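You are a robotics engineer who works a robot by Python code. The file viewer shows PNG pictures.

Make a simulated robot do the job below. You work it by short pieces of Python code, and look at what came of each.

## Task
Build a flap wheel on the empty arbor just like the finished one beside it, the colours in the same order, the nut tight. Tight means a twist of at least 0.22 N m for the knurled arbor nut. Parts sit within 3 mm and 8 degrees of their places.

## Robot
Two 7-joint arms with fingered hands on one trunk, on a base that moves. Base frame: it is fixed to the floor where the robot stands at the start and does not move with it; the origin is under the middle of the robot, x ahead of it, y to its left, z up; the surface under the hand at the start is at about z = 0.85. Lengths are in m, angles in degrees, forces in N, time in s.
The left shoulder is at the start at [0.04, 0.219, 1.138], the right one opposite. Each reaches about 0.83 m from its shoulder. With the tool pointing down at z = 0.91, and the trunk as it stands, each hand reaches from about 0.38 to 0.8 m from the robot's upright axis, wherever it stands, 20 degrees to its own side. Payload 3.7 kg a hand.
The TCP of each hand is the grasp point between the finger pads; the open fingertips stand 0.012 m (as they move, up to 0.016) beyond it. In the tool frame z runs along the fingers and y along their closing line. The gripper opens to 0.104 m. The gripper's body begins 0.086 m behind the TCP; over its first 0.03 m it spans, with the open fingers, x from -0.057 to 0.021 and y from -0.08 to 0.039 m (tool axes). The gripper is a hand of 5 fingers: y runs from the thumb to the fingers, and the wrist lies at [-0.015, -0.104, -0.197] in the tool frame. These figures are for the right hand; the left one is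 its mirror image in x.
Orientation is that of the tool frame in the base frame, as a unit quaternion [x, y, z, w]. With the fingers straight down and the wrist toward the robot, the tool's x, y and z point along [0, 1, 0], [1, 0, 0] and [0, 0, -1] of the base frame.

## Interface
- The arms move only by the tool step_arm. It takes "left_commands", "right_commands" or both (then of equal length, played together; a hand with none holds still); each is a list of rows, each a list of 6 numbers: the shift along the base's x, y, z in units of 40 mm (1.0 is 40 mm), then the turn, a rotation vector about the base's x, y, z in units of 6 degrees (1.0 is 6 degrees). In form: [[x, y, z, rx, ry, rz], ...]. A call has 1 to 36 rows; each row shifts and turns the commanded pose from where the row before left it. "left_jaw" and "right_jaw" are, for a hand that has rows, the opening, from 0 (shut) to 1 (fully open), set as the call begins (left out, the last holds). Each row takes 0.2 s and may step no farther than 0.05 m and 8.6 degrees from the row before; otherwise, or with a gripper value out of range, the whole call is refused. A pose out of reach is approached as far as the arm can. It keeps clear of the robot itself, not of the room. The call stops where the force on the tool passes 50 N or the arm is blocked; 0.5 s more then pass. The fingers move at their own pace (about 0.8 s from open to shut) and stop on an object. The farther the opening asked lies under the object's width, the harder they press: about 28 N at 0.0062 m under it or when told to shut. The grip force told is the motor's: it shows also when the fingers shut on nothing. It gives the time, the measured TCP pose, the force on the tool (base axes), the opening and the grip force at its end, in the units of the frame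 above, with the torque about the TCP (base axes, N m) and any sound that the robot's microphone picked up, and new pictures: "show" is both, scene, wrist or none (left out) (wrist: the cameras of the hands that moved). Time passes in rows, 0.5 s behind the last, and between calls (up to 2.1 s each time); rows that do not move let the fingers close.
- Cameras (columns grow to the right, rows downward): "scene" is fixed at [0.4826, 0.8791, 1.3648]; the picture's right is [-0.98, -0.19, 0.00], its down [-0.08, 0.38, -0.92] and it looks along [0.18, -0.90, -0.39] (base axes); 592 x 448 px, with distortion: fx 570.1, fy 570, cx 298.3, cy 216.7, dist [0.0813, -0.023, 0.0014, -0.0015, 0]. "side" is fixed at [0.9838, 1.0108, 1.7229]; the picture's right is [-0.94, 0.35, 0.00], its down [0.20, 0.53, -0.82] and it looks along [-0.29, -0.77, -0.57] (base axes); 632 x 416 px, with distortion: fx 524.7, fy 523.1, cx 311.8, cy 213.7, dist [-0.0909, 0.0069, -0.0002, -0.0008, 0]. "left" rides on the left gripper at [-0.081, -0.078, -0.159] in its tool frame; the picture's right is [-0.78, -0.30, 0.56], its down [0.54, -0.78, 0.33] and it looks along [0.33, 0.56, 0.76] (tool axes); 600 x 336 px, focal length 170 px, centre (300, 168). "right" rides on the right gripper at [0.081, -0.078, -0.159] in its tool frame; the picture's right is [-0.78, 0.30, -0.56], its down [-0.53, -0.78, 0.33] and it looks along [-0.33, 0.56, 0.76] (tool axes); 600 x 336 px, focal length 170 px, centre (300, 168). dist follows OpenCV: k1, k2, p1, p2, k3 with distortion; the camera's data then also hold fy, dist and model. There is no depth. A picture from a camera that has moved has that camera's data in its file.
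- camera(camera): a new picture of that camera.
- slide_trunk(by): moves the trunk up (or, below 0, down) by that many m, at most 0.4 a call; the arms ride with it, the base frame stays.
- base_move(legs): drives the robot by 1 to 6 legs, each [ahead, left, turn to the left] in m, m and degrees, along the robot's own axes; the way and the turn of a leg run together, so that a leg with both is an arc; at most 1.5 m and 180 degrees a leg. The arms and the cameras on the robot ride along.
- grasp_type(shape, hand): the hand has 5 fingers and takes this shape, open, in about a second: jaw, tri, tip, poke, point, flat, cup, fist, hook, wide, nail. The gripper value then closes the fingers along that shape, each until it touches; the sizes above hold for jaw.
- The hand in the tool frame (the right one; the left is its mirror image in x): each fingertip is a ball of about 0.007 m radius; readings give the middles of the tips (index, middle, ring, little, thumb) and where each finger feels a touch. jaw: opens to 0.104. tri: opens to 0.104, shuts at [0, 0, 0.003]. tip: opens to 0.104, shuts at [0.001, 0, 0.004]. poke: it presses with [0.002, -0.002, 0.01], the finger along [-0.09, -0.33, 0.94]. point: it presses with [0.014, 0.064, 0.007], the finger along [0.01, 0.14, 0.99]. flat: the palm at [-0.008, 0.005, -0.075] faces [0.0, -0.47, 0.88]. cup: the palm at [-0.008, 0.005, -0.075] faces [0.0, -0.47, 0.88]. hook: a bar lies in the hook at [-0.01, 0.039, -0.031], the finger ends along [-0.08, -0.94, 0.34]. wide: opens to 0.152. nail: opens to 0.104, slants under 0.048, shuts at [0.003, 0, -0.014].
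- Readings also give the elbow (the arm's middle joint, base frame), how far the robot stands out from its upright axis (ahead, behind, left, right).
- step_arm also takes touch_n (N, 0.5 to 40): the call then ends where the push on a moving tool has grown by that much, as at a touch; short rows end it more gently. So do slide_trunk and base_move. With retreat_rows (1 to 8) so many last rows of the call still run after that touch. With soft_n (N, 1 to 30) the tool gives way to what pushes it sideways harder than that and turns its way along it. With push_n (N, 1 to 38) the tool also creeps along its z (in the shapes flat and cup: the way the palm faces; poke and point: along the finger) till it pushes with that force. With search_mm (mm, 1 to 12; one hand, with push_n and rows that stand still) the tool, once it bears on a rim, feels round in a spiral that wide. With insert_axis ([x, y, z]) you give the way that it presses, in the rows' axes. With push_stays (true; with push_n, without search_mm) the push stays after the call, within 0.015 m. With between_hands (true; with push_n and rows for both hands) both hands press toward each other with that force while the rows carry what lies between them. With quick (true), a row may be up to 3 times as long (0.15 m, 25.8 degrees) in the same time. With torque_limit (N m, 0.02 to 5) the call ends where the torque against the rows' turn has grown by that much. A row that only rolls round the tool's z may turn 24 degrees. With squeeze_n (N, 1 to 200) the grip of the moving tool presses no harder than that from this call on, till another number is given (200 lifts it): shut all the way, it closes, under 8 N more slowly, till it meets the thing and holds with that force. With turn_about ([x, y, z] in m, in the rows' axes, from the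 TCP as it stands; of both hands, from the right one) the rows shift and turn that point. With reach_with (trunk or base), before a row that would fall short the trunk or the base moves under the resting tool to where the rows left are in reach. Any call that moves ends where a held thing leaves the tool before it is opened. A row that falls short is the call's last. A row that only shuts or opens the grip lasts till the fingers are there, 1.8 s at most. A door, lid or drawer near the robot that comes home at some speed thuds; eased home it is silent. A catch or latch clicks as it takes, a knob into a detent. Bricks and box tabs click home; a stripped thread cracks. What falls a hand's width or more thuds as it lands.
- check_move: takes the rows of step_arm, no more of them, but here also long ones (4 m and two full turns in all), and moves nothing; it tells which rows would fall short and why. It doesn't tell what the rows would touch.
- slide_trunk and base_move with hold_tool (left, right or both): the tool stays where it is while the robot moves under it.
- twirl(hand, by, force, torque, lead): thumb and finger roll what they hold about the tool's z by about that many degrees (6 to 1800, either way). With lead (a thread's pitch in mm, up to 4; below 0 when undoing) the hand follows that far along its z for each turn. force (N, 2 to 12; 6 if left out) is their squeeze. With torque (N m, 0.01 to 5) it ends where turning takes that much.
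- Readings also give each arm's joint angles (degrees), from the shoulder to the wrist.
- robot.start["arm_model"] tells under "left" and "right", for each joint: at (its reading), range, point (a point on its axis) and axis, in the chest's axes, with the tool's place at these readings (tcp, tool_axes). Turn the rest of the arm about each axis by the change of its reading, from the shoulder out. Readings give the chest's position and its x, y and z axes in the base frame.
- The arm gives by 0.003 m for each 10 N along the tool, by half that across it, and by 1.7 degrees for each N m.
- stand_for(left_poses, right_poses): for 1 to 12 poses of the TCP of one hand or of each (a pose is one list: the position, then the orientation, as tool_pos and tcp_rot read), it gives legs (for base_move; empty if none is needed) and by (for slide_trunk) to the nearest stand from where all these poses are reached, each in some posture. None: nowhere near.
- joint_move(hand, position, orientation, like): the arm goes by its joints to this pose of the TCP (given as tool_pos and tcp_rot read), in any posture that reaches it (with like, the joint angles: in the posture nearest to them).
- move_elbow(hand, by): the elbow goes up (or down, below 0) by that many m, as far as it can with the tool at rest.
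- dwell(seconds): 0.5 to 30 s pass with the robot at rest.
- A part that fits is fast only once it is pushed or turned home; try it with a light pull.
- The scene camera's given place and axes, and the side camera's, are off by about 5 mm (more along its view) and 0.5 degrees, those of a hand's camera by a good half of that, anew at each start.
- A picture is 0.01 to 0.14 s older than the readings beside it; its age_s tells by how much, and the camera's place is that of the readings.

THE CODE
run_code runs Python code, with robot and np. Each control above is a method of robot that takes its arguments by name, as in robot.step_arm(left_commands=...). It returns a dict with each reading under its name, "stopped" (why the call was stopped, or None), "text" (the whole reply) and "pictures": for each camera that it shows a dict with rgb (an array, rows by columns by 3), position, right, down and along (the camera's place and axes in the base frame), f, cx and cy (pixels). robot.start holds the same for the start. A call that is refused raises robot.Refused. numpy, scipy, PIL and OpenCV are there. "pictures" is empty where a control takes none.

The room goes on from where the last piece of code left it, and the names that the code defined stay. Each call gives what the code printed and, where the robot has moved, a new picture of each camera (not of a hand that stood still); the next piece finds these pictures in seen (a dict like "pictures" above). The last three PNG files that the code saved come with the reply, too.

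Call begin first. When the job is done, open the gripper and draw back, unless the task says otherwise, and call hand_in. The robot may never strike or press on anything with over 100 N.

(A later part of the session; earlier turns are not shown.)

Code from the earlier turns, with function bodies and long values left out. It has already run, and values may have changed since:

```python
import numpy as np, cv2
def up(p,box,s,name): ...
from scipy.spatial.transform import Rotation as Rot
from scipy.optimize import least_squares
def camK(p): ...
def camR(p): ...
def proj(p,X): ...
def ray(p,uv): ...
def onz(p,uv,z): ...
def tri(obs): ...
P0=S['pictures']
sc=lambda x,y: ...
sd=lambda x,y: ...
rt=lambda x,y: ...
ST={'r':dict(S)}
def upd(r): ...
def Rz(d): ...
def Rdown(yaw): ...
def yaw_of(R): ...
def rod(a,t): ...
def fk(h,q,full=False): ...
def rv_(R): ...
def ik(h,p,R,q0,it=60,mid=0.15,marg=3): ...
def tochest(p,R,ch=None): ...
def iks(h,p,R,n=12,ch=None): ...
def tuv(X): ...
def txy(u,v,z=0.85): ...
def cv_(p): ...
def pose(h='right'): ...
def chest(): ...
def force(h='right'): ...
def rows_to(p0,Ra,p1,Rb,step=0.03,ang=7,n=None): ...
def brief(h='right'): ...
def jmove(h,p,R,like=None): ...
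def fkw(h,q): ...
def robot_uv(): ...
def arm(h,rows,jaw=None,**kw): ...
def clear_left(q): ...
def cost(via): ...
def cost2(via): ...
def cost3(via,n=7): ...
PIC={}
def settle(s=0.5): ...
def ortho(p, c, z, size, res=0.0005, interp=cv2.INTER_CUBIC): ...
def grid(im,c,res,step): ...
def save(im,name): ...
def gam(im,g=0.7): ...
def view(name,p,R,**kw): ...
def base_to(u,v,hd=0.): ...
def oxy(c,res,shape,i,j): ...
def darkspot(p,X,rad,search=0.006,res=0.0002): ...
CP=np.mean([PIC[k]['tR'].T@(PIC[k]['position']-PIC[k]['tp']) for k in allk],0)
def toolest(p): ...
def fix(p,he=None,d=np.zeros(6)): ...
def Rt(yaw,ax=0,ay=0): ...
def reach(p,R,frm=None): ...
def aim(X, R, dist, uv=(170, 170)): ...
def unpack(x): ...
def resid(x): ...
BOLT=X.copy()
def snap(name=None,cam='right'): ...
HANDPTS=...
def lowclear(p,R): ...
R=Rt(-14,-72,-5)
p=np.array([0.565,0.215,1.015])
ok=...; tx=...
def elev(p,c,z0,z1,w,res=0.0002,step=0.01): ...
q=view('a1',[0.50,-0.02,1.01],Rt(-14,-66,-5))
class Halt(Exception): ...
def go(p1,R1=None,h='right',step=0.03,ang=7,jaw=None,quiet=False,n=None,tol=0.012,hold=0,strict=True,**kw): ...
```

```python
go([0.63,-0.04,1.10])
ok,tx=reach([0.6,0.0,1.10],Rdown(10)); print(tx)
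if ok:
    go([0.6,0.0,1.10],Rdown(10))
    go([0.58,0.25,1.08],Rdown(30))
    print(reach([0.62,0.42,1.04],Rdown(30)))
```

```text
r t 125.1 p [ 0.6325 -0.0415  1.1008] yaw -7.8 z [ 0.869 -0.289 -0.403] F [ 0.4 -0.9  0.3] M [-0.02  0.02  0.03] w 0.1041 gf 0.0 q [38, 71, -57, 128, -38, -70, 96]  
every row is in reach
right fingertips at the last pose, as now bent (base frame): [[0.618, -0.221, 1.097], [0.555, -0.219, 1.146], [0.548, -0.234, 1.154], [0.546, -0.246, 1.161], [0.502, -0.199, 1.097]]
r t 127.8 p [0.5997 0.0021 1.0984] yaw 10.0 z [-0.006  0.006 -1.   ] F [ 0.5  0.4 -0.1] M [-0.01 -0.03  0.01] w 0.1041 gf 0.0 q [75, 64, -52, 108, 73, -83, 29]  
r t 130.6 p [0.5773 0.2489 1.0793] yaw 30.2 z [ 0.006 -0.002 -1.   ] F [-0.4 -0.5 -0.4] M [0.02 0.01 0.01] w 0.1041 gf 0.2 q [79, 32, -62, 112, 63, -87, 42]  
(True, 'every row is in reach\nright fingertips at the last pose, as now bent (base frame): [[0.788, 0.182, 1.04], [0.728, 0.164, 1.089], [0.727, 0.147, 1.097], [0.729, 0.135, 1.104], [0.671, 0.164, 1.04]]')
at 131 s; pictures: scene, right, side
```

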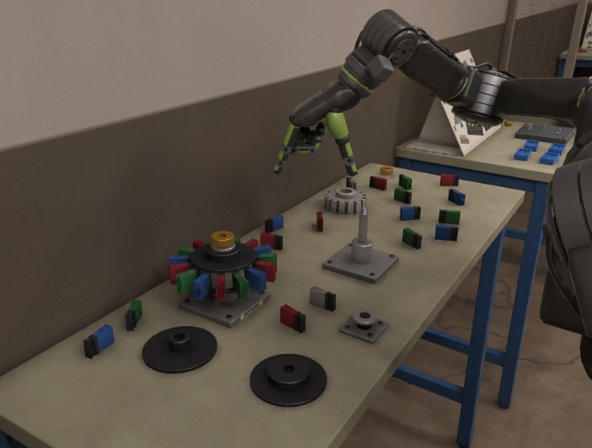

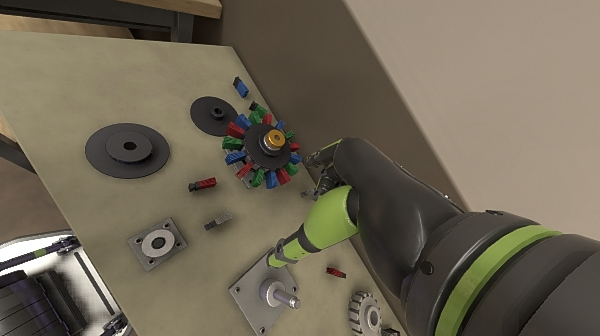

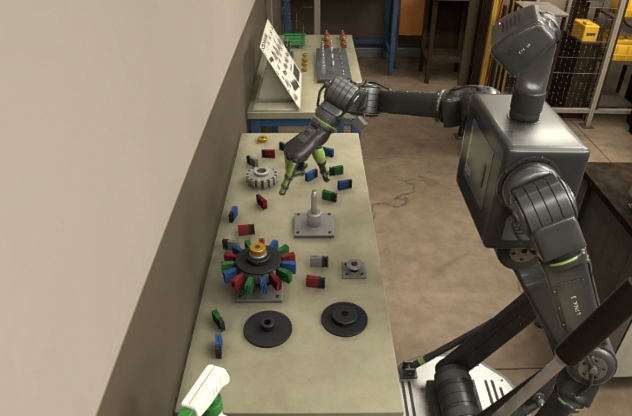

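```python
p=view('l1',[0.63,0.42,1.04],Rdown(30)); up(p,(0,0,400,336),3,'a.png')
print(reach([0.66,0.43,1.03],Rdown(-5)))
p=view('l2',[0.66,0.43,1.03],Rdown(0)); up(p,(0,0,400,336),3,'b.png')
go([0.55,0.33,1.04],Rdown(20),quiet=True)
p=view('l3',[0.53,0.28,0.96],Rdown(25)); up(p,(0,0,400,336),3,'c.png')
go([0.53,0.3,1.05],quiet=True)
```

```text
r t 133.1 p [0.6322 0.4208 1.0401] yaw 30.2 z [ 0.006 -0.002 -1.   ] F [0.6 0.  0.4] M [-0.03 -0.    0.03] w 0.1041 gf 0.1 q [80, 2, -70, 81, 51, -80, 43]  
(True, 'every row is in reach\nright fingertips at the last pose, as now bent (base frame): [[0.822, 0.143, 1.03], [0.762, 0.161, 1.079], [0.751, 0.149, 1.087], [0.746, 0.138, 1.094], [0.716, 0.194, 1.03]]')
r t 135.1 p [0.6615 0.4309 1.0323] yaw -0.2 z [-0.009  0.004 -1.   ] F [-0.1 -0.7  0. ] M [ 0.02 -0.02  0.01] w 0.1041 gf 0.1 q [90, -7, -83, 67, 52, -85, 73]  
r t 138.6 p [0.5305 0.2776 0.9586] yaw 25.0 z [-0.001  0.003 -1.   ] F [ 0.  -0.9 -1.1] M [ 0.02  0.05 -0.01] w 0.1041 gf 0.2 q [81, 33, -89, 122, 48, -75, 68]
at 140 s; pictures: scene, right, side, a.png, b.png, c.png
```

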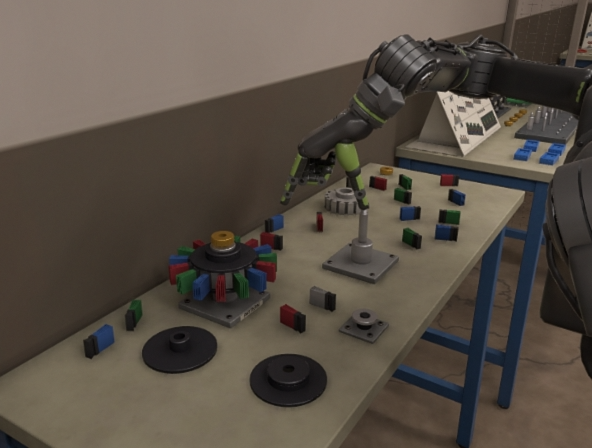

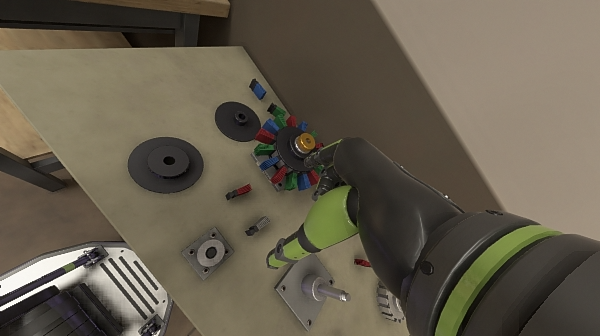

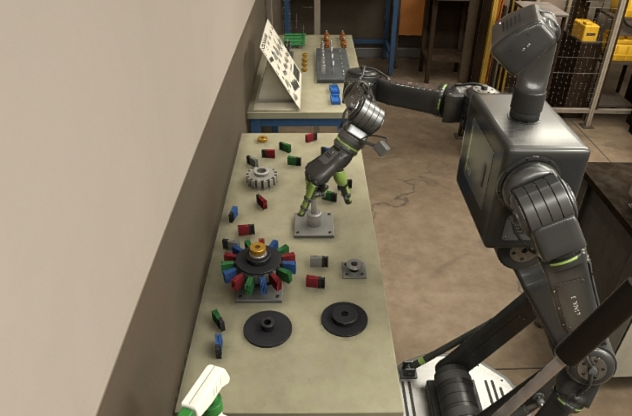

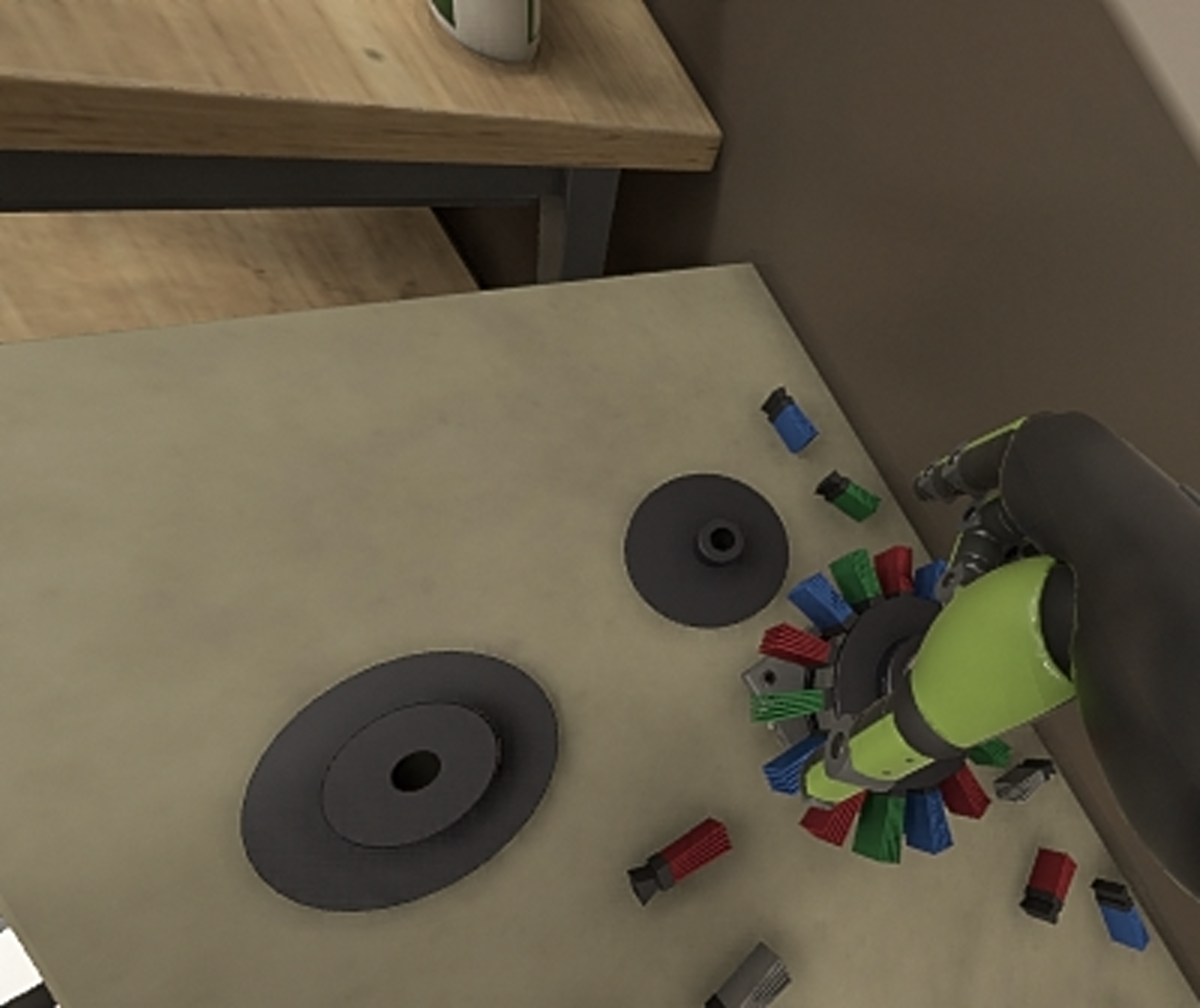

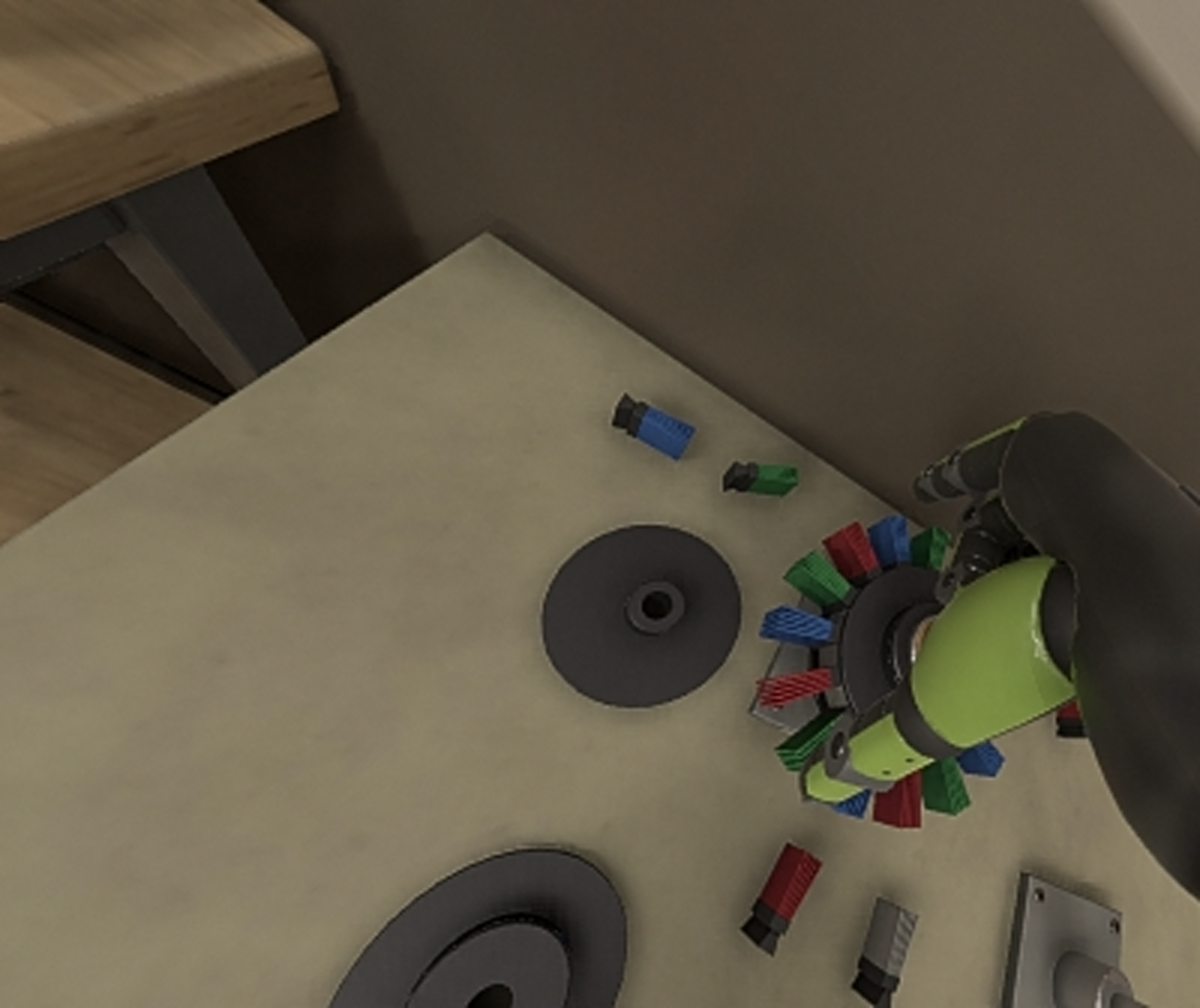

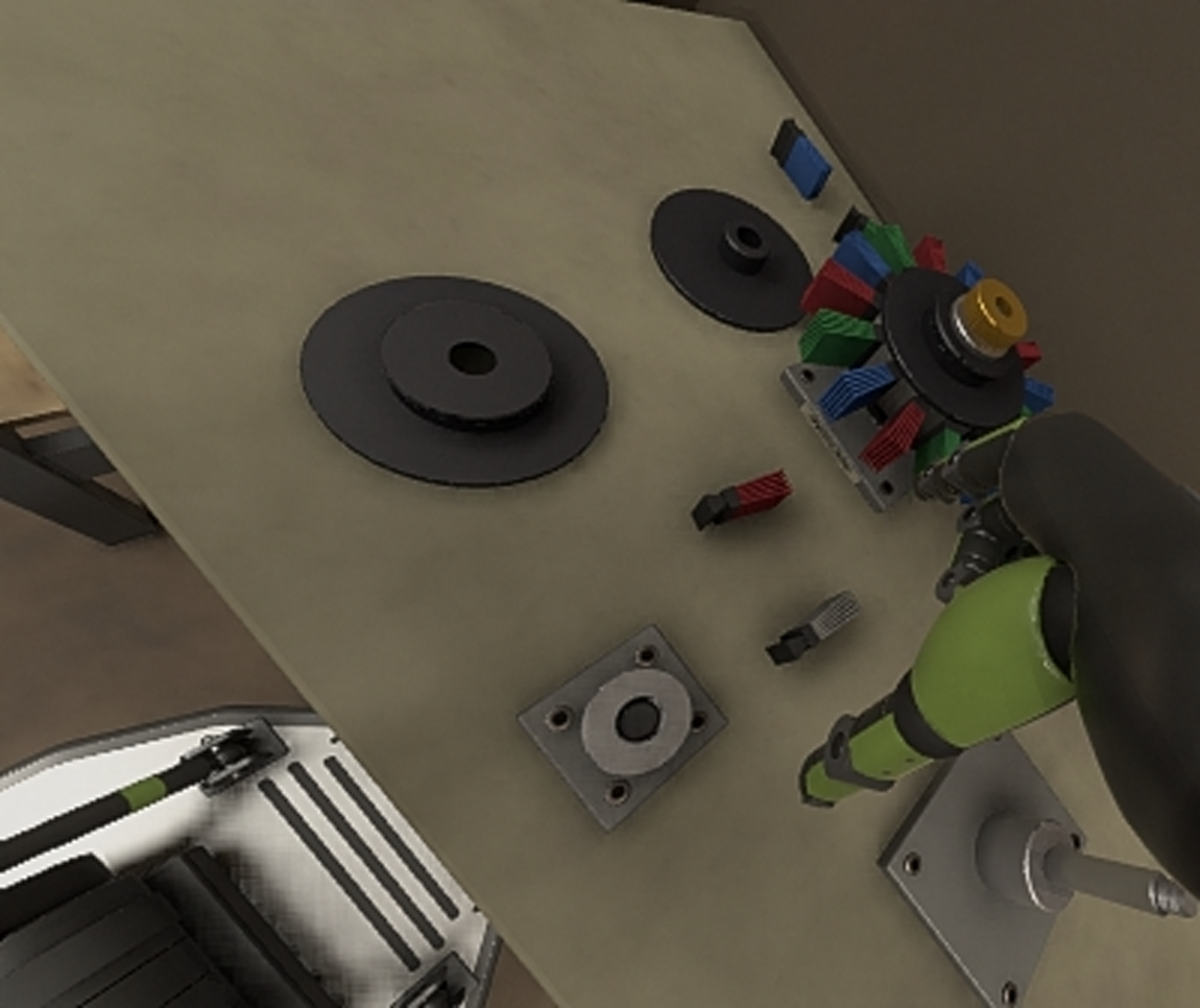

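```python
from scipy.ndimage import map_coordinates
def samp(p,uv):
    if 'fl' not in p: p['fl']=p['rgb'].astype(np.float32)
    sh=uv.shape[:-1]; m=uv.reshape(-1,1,2).astype(np.float32)
    out=np.concatenate([cv2.remap(p['fl'],m[i:i+30000,:,0],m[i:i+30000,:,1],cv2.INTER_CUBIC,borderMode=cv2.BORDER_REPLICATE) for i in range(0,len(m),30000)])
    return out.reshape(*sh,3)
def edges(p,X,Xn,w=2.5,pol=0,minG=4,chan=None):
    # X points on the edge, Xn points a bit outward. returns measured pixel pts, normals, strength
    a=proj(p,X[:,0]); t=proj(p,X[:,1])-a; t/=np.linalg.norm(t,axis=1)[:,None]+1e-12
    n=np.c_[t[:,1],-t[:,0]]; s=np.sign(((proj(p,Xn)-a)*n).sum(1)); n*=s[:,None]
    ds=np.arange(-w-.5,w+.51,0.25)
    I=samp(p,a[:,None]+n[:,None]*ds[None,:,None])
    G=I[:,4:]-I[:,:-4]; dm=ds[2:-2]
    if chan is not None: g=G@np.array(chan,float); g=g*pol if pol else np.abs(g)
    else: g=G.mean(2)*pol if pol else np.linalg.norm(G,axis=2)/1.73
    gw=g*np.exp(-(dm/(1.5*w))**2)
    k=gw[:,1:-1].argmax(1)+1; i=np.arange(len(k))
    den=g[i,k-1]-2*g[i,k]+g[i,k+1]; off=np.where(den<-1e-6,0.5*(g[i,k-1]-g[i,k+1])/np.minimum(den,-1e-6),0).clip(-1,1)
    d=dm[k]+0.25*off; H,W=p['rgb'].shape[:2]
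    ok=(g[i,k]>minG)&(g[i,k]>=g[i,k-1])&(g[i,k]>=g[i,k+1])&(a[:,0]>3)&(a[:,0]<W-4)&(a[:,1]>3)&(a[:,1]<H-4)
    if 'mask' in p: ok&=~p['mask'][a[:,1].clip(0,H-1).astype(int),a[:,0].clip(0,W-1).astype(int)]
    return a+n*d[:,None],n,ok,g[i,k]
def circ(c,r,th): return np.c_[c[0]+r*np.cos(th),c[1]+r*np.sin(th),np.full(len(th),c[2])]
def fitcirc(views,c,r,pol=0,fixz=False,fixr=False,side=None,ws=(4,2.5,1.5,1.5),minG=4,chan=None,n=90,verbose=True):
    x=np.r_[c,r].astype(float); th=np.linspace(0,2*np.pi,n,endpoint=False); x00=x.copy()
    for w in ws:
        M=[]
        for p in views:
            P=circ(x,x[3],th); m,nn,ok,g=edges(p,np.stack([P,circ(x,x[3],th+1e-3)],1),circ(x,x[3]*1.02,th),w,pol,minG,chan)
            if side:
                d=p['position'][:2]-P[:,:2]; f=(d[:,0]*np.cos(th)+d[:,1]*np.sin(th))
                ok&=(f>0) if side=='near' else (f<0)
            M.append((m[ok],nn[ok],th[ok]))
        def f(y): return np.r_[np.concatenate([((proj(p,circ(y,y[3],t))-m)*nn).sum(1) for p,(m,nn,t) in zip(views,M) if len(t)]),(y[2]-x00[2])*(1e5 if fixz else 20),(y[3]-x00[3])*(1e5 if fixr else 20)]
        s=least_squares(f,x,x_scale=1e-3,loss='cauchy',f_scale=0.4); x=s.x
    if verbose: print('circle',x,'n',[len(a[2]) for a in M],'mad %.2f'%np.median(np.abs(s.fun)))
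    return x
K=lambda *a:[PIC[k] for k in a]
for nm,obs_ in dict(A=[('l1',(721,539)),('l2',(657,606)),('l3',(748,237))],B=[('l1',(416,771)),('l3',(472,357))]).items():
    print(nm,tri([(PIC[k],((x+.5)/3-.5,(y+.5)/3-.5)) for k,(x,y) in obs_]))
LV=K('l1','l2','l3','p1')
print('A plate'); fA=fitcirc(LV,[0.661,0.49,0.853],0.054,pol=1,side='far')
print('A hole'); hA=fitcirc(LV,[0.661,0.49,0.874],0.0085,pol=1,minG=3)
print('B plate'); fB=fitcirc(LV+K('c6','c12'),[0.49,0.459,0.853],0.054,pol=1,side='far')
print('B hole'); hB=fitcirc(K('l1','l3','c6','c12'),[0.49,0.459,0.868],0.0085,pol=1,minG=3)
print('washer'); fW=fitcirc(K('l3','c6','c0','c7','c8','c12','t8'),[0.4564,0.294,0.875],0.02,pol=-1)
hW=fitcirc(K('l3','c6','c0','c7','c8','c12','t8'),[0.4564,0.294,0.875],0.0085,pol=1)
print('hub'); hH=fitcirc(K('s1','s2','s3','s4'),[0.718,-0.14,0.892],0.015,pol=1)
print('nut'); hN=fitcirc(K('s1','s3','t8'),[0.743,-0.438,0.865],0.018,pol=-1,chan=[1,0,-1])
for i,(c,z) in enumerate([((0.661,0.49),0.874),((0.49,0.459),0.868)]):
    save(np.hstack([grid(gam(ortho(PIC[k],c,z,0.13,0.0002),0.5),c,0.0002,0.01) for k in (['l2','l3'] if i==0 else ['l1','l3'])]),'ab'[i]+'.png')
```

```text
A (array([0.6593, 0.4897, 0.8729]), [array([ 0.3, -0.3]), array([0.2, 0.2]), array([-0.4,  0. ])])
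B (array([0.4892, 0.4589, 0.871 ]), [array([ 0.5, -0.1]), array([-0.5, -0.1])])
A plate
circle [0.6601 0.4902 0.8537 0.0537] n [50, 61, 38, 51] mad 0.20
A hole
circle [0.6601 0.4901 0.8723 0.008 ] n [77, 77, 58, 78] mad 0.21
B plate
circle [0.4887 0.4594 0.8532 0.0529] n [83, 12, 40, 3, 47, 40] mad 0.19
B hole
circle [0.4895 0.4594 0.8682 0.0078] n [66, 70, 84, 86] mad 0.18
washer
circle [0.4566 0.2933 0.8739 0.0196] n [75, 85, 75, 71, 86, 79, 74] mad 0.18
circle [0.4565 0.2934 0.8738 0.0086] n [71, 88, 76, 74, 82, 78, 82] mad 0.16
hub
circle [ 0.7218 -0.1419  0.8901  0.0153] n [81, 89, 82, 82] mad 0.16
nut
circle [ 0.7337 -0.4361  0.8759  0.0184] n [12, 16, 10] mad 0.24
at 140 s; pictures: a.png, b.png
```

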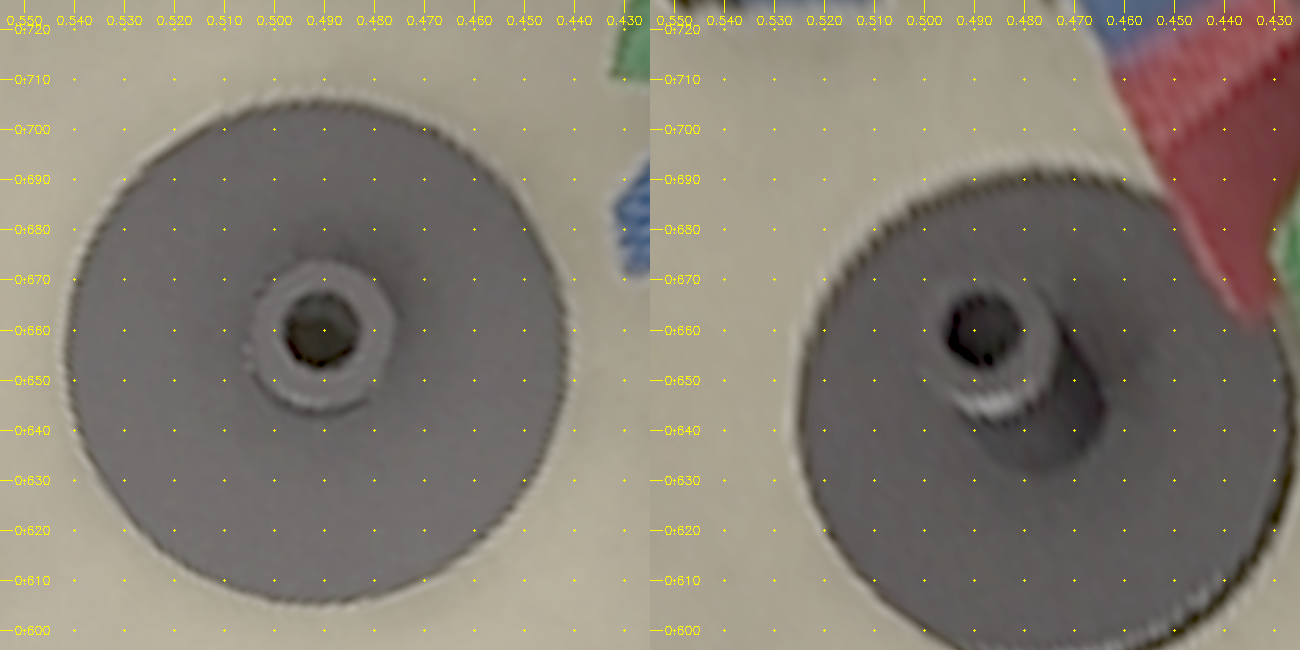

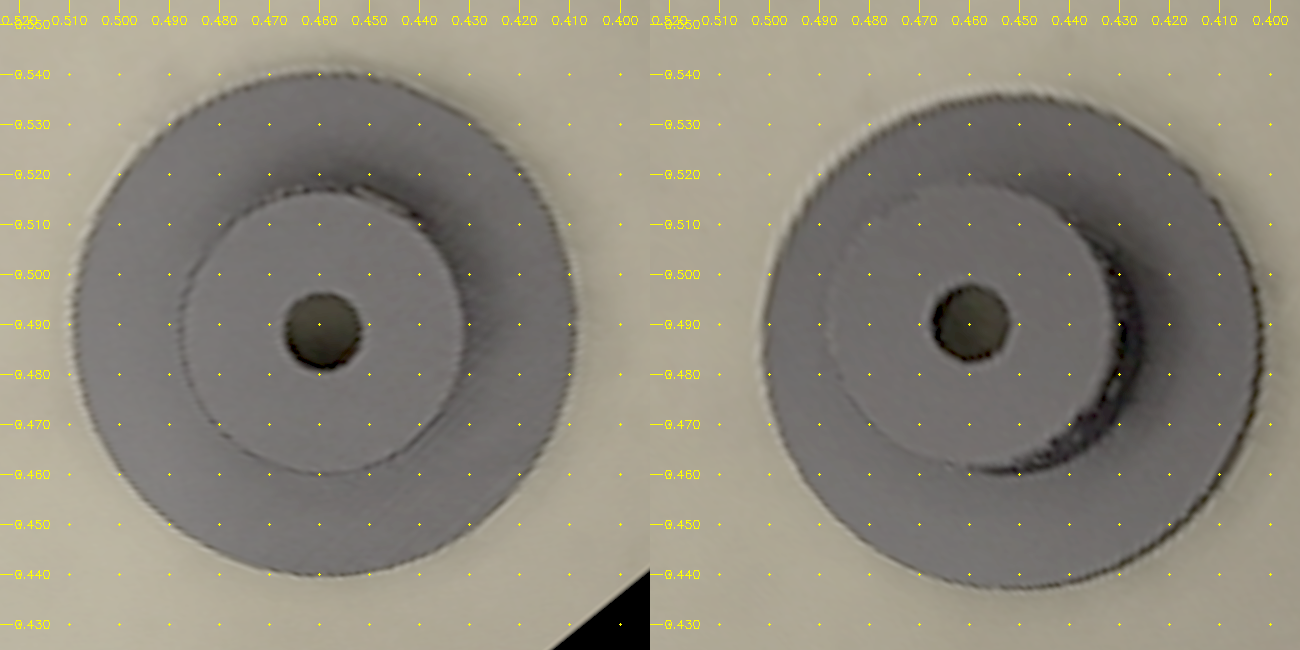

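```python
known={'ah1':BOLT[0],'ah2':BOLT[1],'ah3':BOLT[2],'ah4':BOLT[3],'washer':[0.4565,0.2933,0.874],'flangeB':[0.4893,0.4594,0.868],'flangeA':[0.6601,0.4901,0.8725],'hub':[0.7218,-0.1419,0.890],'pat nut':[0.686,0.352,0.976],'arbor tip':[0.5561,0.1032,0.971]}
FC={}
for ci,(nm,fn) in enumerate([('scene',sc),('side',sd)]):
    p=cv_(P0[nm]); Xs=np.array([known[k] for k in known]); uv=np.array([fn(*pts_[ci]) for pts_ in [ {'arbor tip':((1066,200),(622,357)),'pat nut':((569,298),(339,634)),'washer':((1066,578),(822,719)),'flangeB':((800,764),(773,967)),'flangeA':((418,652),(387,1009)),'hub':((1000,144),(356,252)),'ah1':((1093,435),(699,561)),'ah2':((1161,371),(695,470)),'ah3':((944,391),(538,561)),'ah4':((1017,331),(541,470))}[k] for k in known]])
    def mk(x,p=p):
        q=dict(p); q['position']=p['position']+x[:3]; q['right'],q['down'],q['along']=camR(p)@Rot.from_rotvec(x[3:]).as_matrix().T; return q
    s=least_squares(lambda x:np.r_[(proj(mk(x),Xs)-uv).ravel()/0.3,x[:3]/0.006,x[3:]/0.009],np.zeros(6),x_scale=1e-3,loss='soft_l1')
    FC[nm]={k:mk(s.x)[k] for k in('position','right','down','along')}; print(nm,s.x,np.round(s.fun[:20]*0.3,1))
def fsnap(cam,name=None):
    p=cv_(robot.camera(camera=cam)['pictures'][cam]); p.update(FC[cam]); p['cam']=cam; p['tp'],p['tR']=pose()
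    if name: PIC[name]=p
    return p
def toolplane(p,ax,rng_a,rng_z,res=0.0003):
    na,nz=int((rng_a[1]-rng_a[0])/res),int((rng_z[1]-rng_z[0])/res); ii,jj=np.mgrid[0:nz,0:na]
    X=p['tp']+(rng_a[0]+(jj+.5)*res).reshape(-1,1)*p['tR'][:,ax]+(rng_z[0]+(ii+.5)*res).reshape(-1,1)*p['tR'][:,2]
    uv=proj(p,X).astype(np.float32); im=gam(cv2.remap(p['rgb'],uv[:,0].reshape(nz,na),uv[:,1].reshape(nz,na),cv2.INTER_CUBIC),0.6)
    for z in np.arange(np.ceil(rng_z[0]/.01),rng_z[1]/.01)*.01:
        i=int((z-rng_z[0])/res); cv2.putText(im,'%d'%round(z*1e3),(2,i+4),0,0.35,(255,255,0),1)
        for a in np.arange(np.ceil(rng_a[0]/.01),rng_a[1]/.01)*.01:
            cv2.circle(im,(int((a-rng_a[0])/res),i),1,(255,0,0) if abs(a)<1e-6 or abs(z)<1e-6 else (255,255,0),-1)
    for t in np.array(ST['r']['right_fingertips']):
        cv2.circle(im,(int((t[ax]-rng_a[0])/res),int((t[2]-rng_z[0])/res)),int(0.007/res),(0,255,255),1)
    return im
def jw(w): return float(np.clip(w/0.104,0,1))
def grip(w,**kw): return arm('right',[[0.]*6]*2,jaw=jw(w),**kw)
HP=np.array([0.53,0.40,1.12]); outs={0:[],1:[]}
for ax,R in [(1,Rt(32,0,-16)),(0,Rt(122,14,0))]:
    ok,tx=reach(HP,R); print(tx)
    if not ok: continue
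    go(HP,R)
    for shp,w in [('tip',0.012),('tip',0.03),('tri',0.045)]:
        if ST['r']['right_shape']!=shp: upd(robot.grasp_type(shape=shp,hand='right'))
        grip(w); settle(); p=fsnap('scene'); print(shp,w,ST['r']['right_width'],ST['r']['right_fingertips'],p['tR'].T@(p['tp']-p['position']))
        outs[ax].append(toolplane(p,ax,(-0.09,0.07),(-0.14,0.025)))
for ax in outs:
    if outs[ax]: save(np.hstack(outs[ax]),'ab'[ax]+'.png')
```

```text
scene [ 0.0007  0.0027  0.0007 -0.0008  0.0143  0.0062] [-0.2 -0.2  0.  -0.2  0.3 -0.1  0.8  0.2 -0.2  0.4 -0.  -0.  -0.1  0.3 -0.3  0.3  0.8 -0.2 -0.2 -0.4]
side [ 0.003   0.003   0.0011  0.0036  0.0025 -0.0023] [ 0.2  0.   0.1 -0.   0.3  0.   0.3 -0.1 -0.3  0.  -0.3  0.1  0.   0.4 -0.2  0.4  0.2 -0.4 -0.4 -0.9]
every row is in reach
right fingertips at the last pose, as now bent (base frame): [[0.694, 0.198, 1.119], [0.632, 0.19, 1.168], [0.631, 0.176, 1.18], [0.633, 0.167, 1.19], [0.579, 0.175, 1.118]]
r t 141.5 p [0.5285 0.4004 1.1194] yaw 32.0 z [ 0.146 -0.231 -0.962] F [ 0.  -0.4  0.5] M [0.01 0.03 0.  ] w 0.1041 gf 0.1 q [104, 3, -82, 101, 66, -93, 60]  
tip 0.012 0.011 [[0.0004, 0.0127, 0.004], [-0.009, -0.0032, -0.0474], [-0.0254, -0.0066, -0.0556], [-0.0359, -0.0082, -0.0623], [0.0009, -0.0131, 0.0033]] [-0.6153  0.012   0.4296]
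tip 0.03 0.0295 [[-0.0004, 0.0214, 0.0042], [-0.0087, -0.0025, -0.0471], [-0.0254, -0.0066, -0.0556], [-0.0359, -0.0082, -0.0623], [-0.0004, -0.0224, 0.0026]] [-0.6153  0.012   0.4296]
tri 0.045 0.0455 [[0.0075, 0.0292, 0.0038], [-0.009, 0.0292, 0.0037], [-0.0254, -0.0066, -0.0556], [-0.0372, -0.0077, -0.061], [0.0002, -0.0312, 0.0019]] [-0.6154  0.0121  0.4296]
every row is in reach
right fingertips at the last pose, as now bent (base frame): [[0.626, 0.211, 1.11], [0.642, 0.214, 1.11], [0.662, 0.197, 1.175], [0.674, 0.2, 1.182], [0.645, 0.156, 1.126]]
r t 152.2 p [0.5339 0.3998 1.1215] yaw 121.9 z [ 0.126 -0.201 -0.971] F [ 0.2  0.7 -0.3] M [-0.01  0.03  0.02] w 0.0455 gf 0.0 q [96, -1, -72, 67, 107, -94, -49]  
tip 0.012 0.0119 [[0.001, 0.013, 0.0036], [-0.0091, -0.0037, -0.0472], [-0.0254, -0.0066, -0.0556], [-0.0373, -0.0083, -0.0621], [-0.0001, -0.0141, 0.0026]] [-0.0216 -0.6336  0.4093]
tip 0.03 0.0294 [[0.0001, 0.0222, 0.0036], [-0.0091, -0.0037, -0.0472], [-0.0254, -0.0066, -0.0556], [-0.0373, -0.0083, -0.0621], [-0.0004, -0.0221, 0.0024]] [-0.0216 -0.6336  0.4093]
tri 0.045 0.0446 [[0.0079, 0.0294, 0.0047], [-0.0096, 0.0293, 0.0032], [-0.0254, -0.0066, -0.0556], [-0.0361, -0.0083, -0.0606], [0.0, -0.0298, 0.0031]] [-0.0216 -0.6336  0.4093]
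at 160 s; pictures: scene, right, side, a.png, b.png
```

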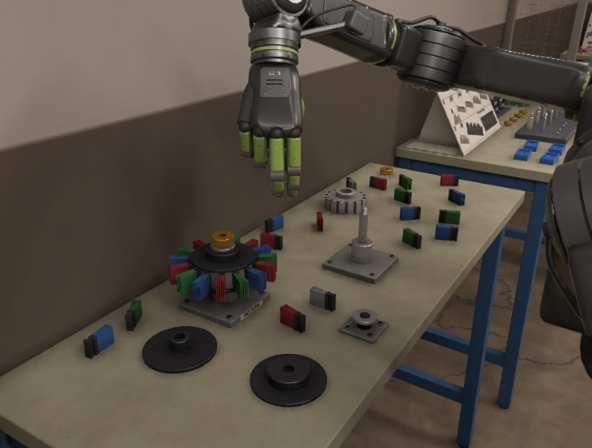

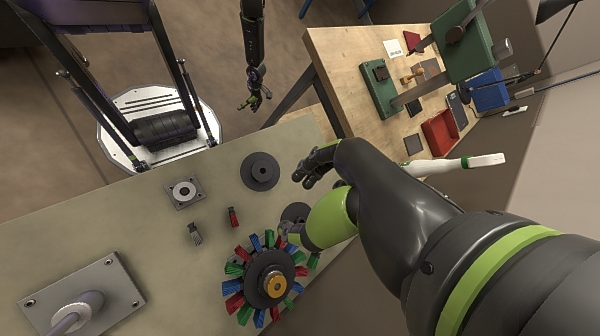

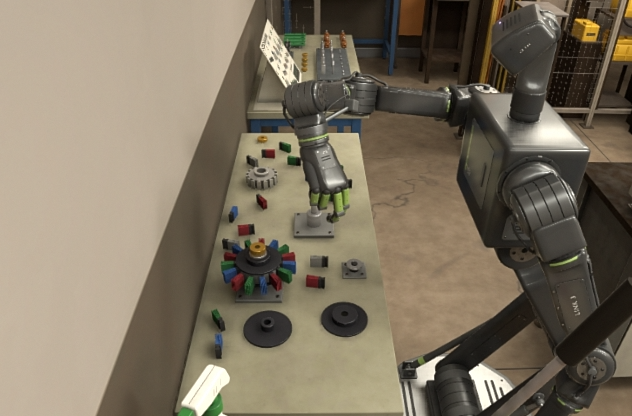

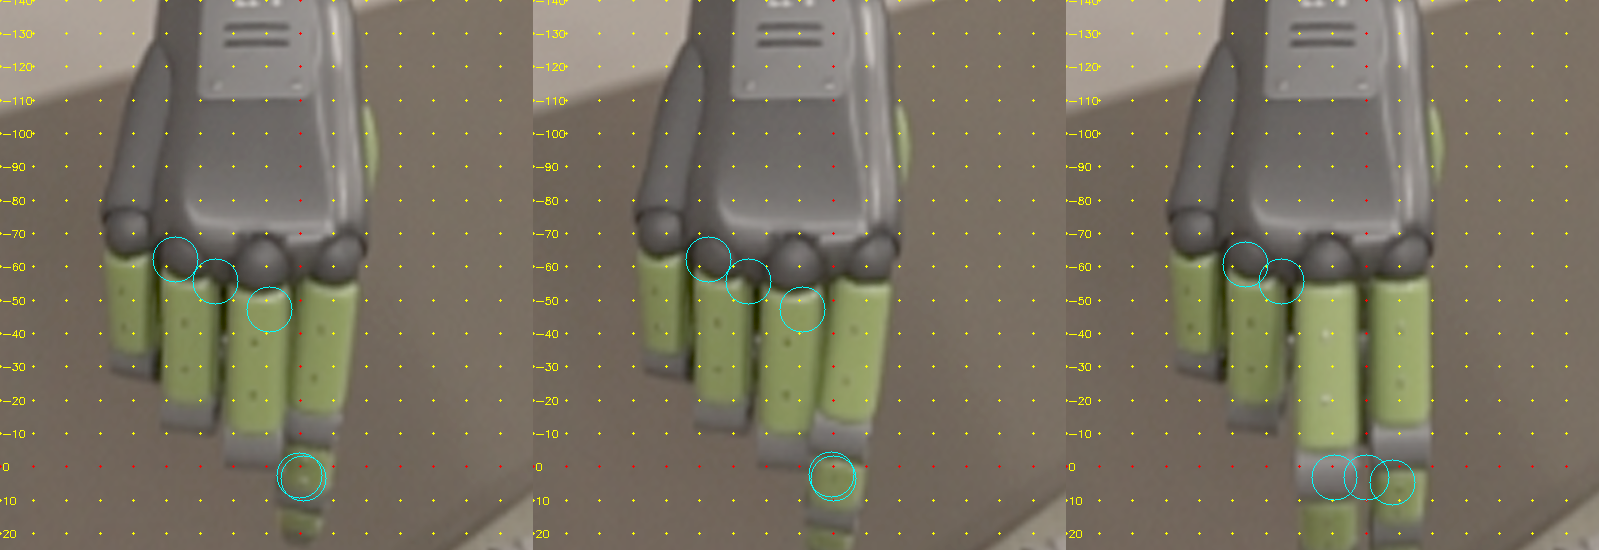

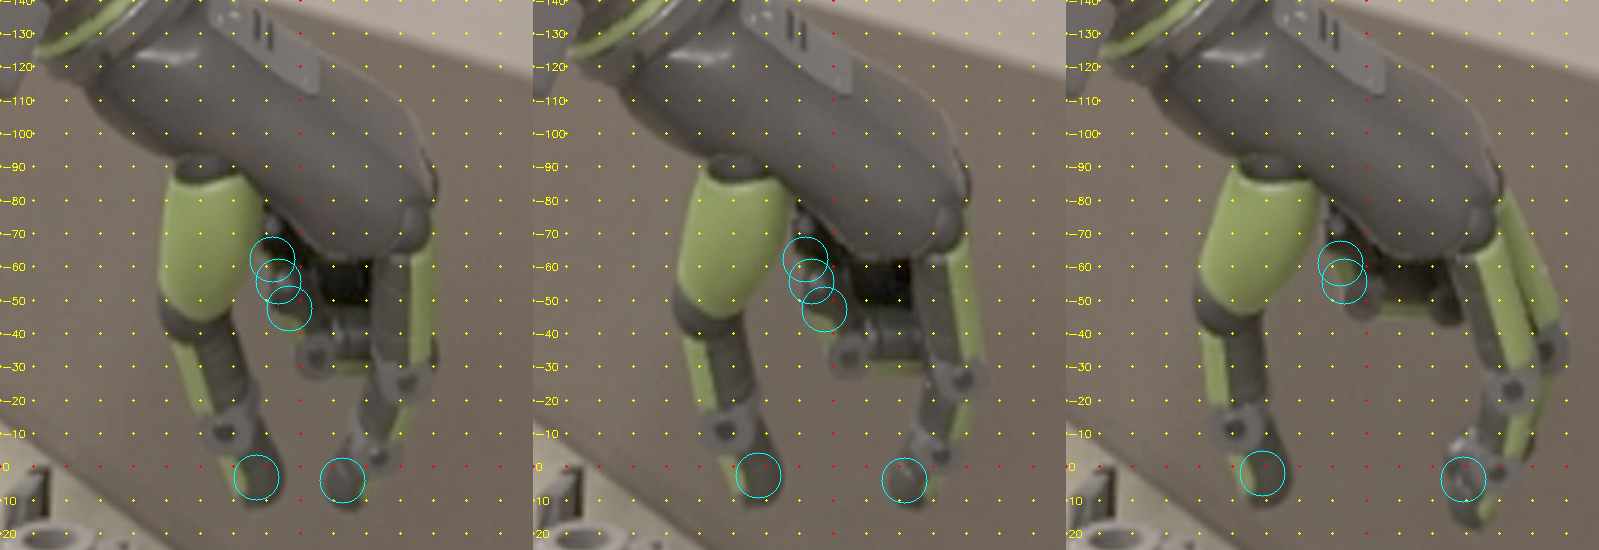

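```python
outs=[]
R=Rt(31,0,19); ok,tx=reach(HP,R); print(ok)
go(HP,R)
for shp,w in [('tri',0.03),('tri',0.012),('tip',0.012),('tip',0.024),('jaw',0.012),('jaw',0.045)]:
    if ST['r']['right_shape']!=shp: upd(robot.grasp_type(shape=shp,hand='right'))
    grip(w); settle(); p=fsnap('scene'); print(shp,w,ST['r']['right_width'],ST['r']['right_fingertips'],p['tR'].T@(p['tp']-p['position']))
    outs.append(toolplane(p,1,(-0.07,0.07),(-0.11,0.025),0.00027))
save(np.vstack([np.hstack(outs[:3]),np.hstack(outs[3:])]),'a.png')
```

```text
True
r t 163.7 p [0.5279 0.3991 1.1176] yaw 31.2 z [-0.162  0.281 -0.946] F [ 0.4 -0.9 -0.7] M [-0.01 -0.01  0.  ] w 0.0446 gf 0.2 q [96, 20, -78, 106, 76, -67, 64]  
tri 0.03 0.0301 [[0.0094, 0.022, 0.0041], [-0.0086, 0.0219, 0.0037], [-0.0247, -0.0068, -0.0547], [-0.0367, -0.0083, -0.0624], [0.0001, -0.0229, 0.0027]] [-0.7527  0.0177  0.0053]
tri 0.012 0.0118 [[0.0088, 0.0122, 0.004], [-0.0088, 0.0132, 0.004], [-0.0247, -0.0068, -0.0564], [-0.0364, -0.0086, -0.062], [-0.0004, -0.0124, 0.0027]] [-0.7527  0.0177  0.0053]
tip 0.012 0.0098 [[0.0016, 0.0127, 0.0041], [-0.0084, -0.0031, -0.0468], [-0.0255, -0.007, -0.0551], [-0.0357, -0.0072, -0.0606], [0.0001, -0.0143, 0.0029]] [-0.7527  0.0177  0.0053]
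tip 0.024 0.0205 [[-0.0001, 0.0194, 0.0034], [-0.0084, -0.0031, -0.0468], [-0.0255, -0.007, -0.0551], [-0.0357, -0.0072, -0.0606], [0.0, -0.02, 0.0029]] [-0.7527  0.0177  0.0053]
jaw 0.012 0.0119 [[0.0061, 0.0122, 0.0041], [-0.0115, 0.014, 0.0038], [-0.027, 0.0131, -0.0008], [-0.0424, 0.0165, -0.0116], [-0.0001, -0.0141, 0.0029]] [-0.7527  0.0177  0.0053]
jaw 0.045 0.0438 [[0.0065, 0.0293, 0.0037], [-0.0109, 0.029, 0.004], [-0.0271, 0.0306, 0.0001], [-0.0421, 0.0311, -0.0119], [0.0002, -0.03, 0.0026]] [-0.7527  0.0177  0.0053]
at 178 s; pictures: scene, right, side, a.png
```

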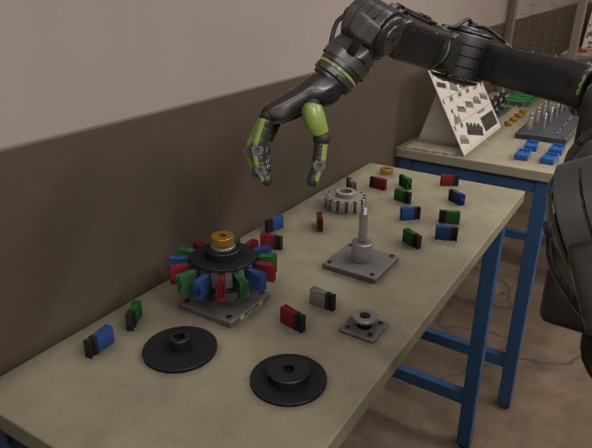

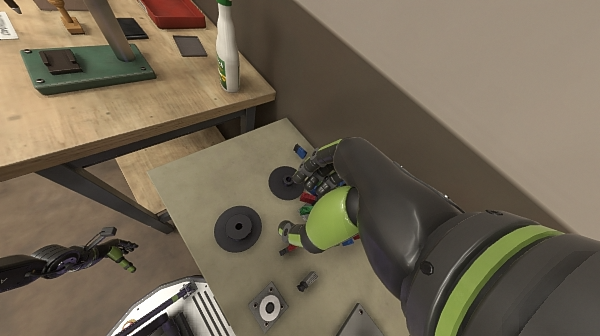

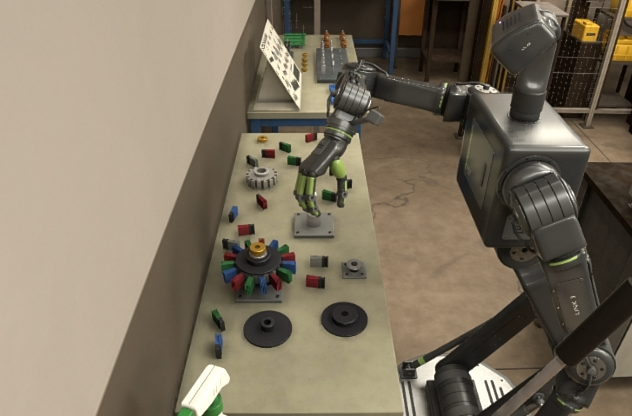

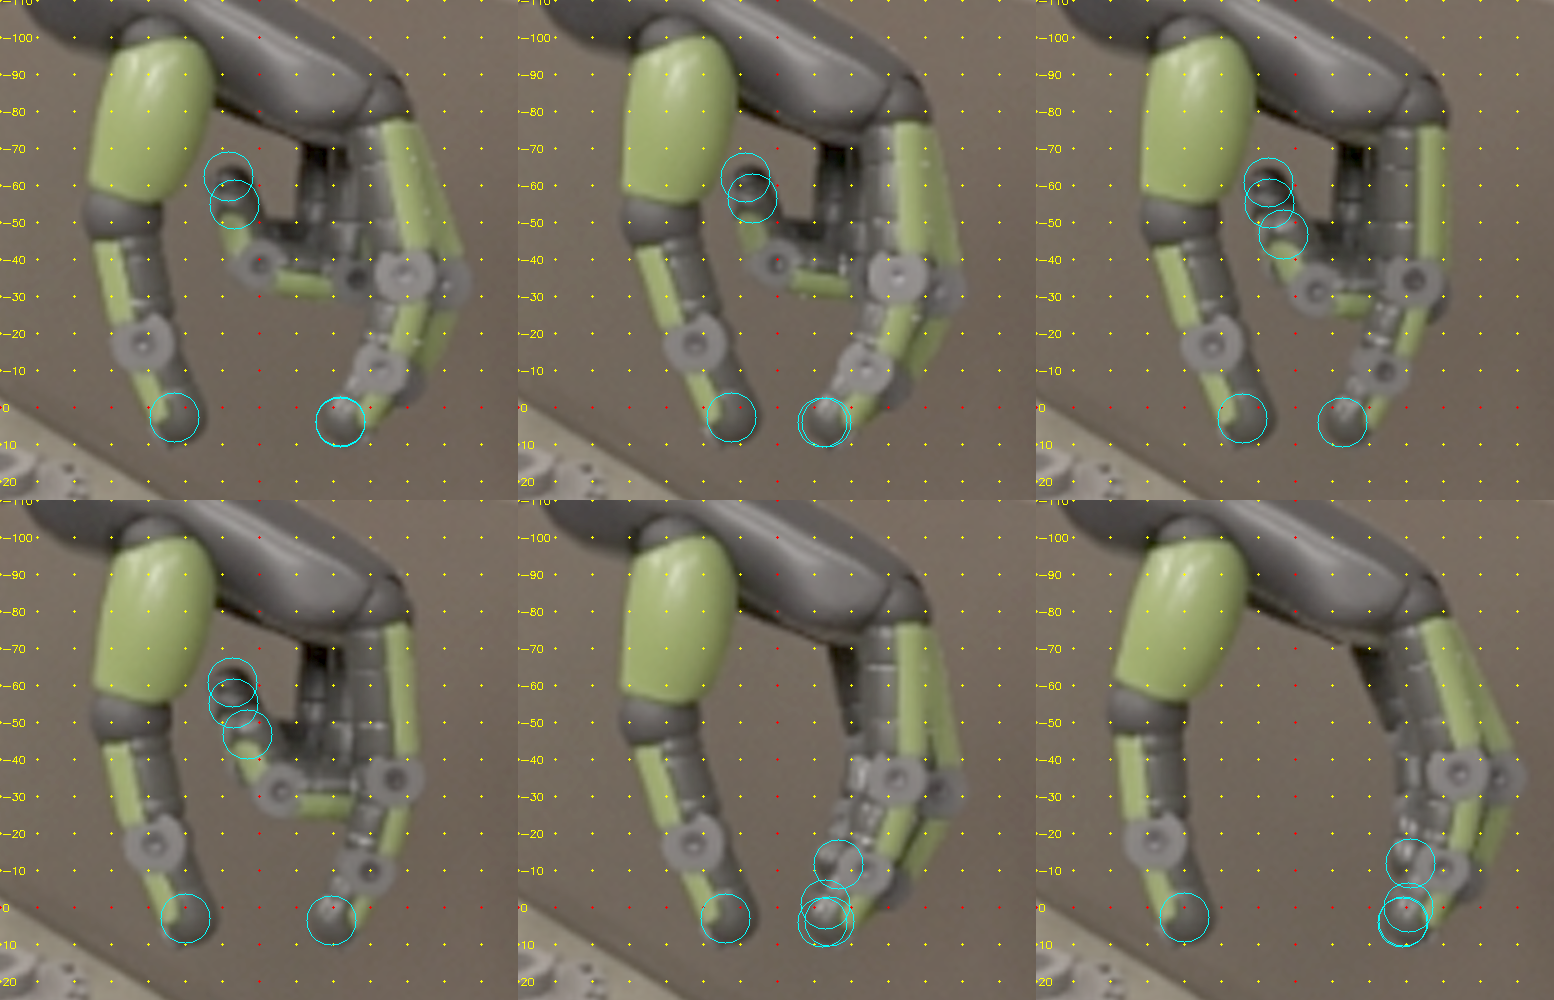

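```python
s3=lambda x,y:((x+.5)/3-.5,(y+.5)/3-.5)
print('wood corner top',tri([(PIC['l1'],s3(722,133)),(PIC['l2'],s3(326,58))]))
print('bench corner',tri([(PIC['l1'],s3(752,264)),(PIC['l2'],s3(487,233)),(PIC['l3'],s3(746,21))]))
p=snap('w1'); X,_=tri([(PIC['l1'],s3(722,133)),(PIC['l2'],s3(326,58))])
print(onz(p,[(0,160),(150,118),(274,90)],X[2]))
# flap map from several views
def mosaic(keys,c,z,size,res): return [grid(gam(ortho(PIC[k],c,z,size,res),0.75),c,res,0.02) for k in keys]
save(mosaic(['t8'],(0.62,-0.15),0.88,(0.46,0.7),0.0005)[0],'a.png')
save(mosaic(['s1'],(0.62,-0.2),0.88,(0.46,0.6),0.0005)[0],'b.png')
save(mosaic(['p1'],(0.62,0.35),0.88,(0.46,0.7),0.0005)[0],'c.png')
```

```text
wood corner top (array([0.8031, 0.7567, 0.9224]), [array([0.5, 0.4]), array([-1.2, -0.4])])
bench corner (array([0.8229, 0.6991, 0.8502]), [array([ 0.2, -0.3]), array([1. , 0.3]), array([-0.7, -0.2])])
[[0.2344 0.772  0.9224]
 [0.4507 0.7808 0.9224]
 [0.7998 0.7664 0.9224]]
at 178 s; pictures: a.png, b.png, c.png
```

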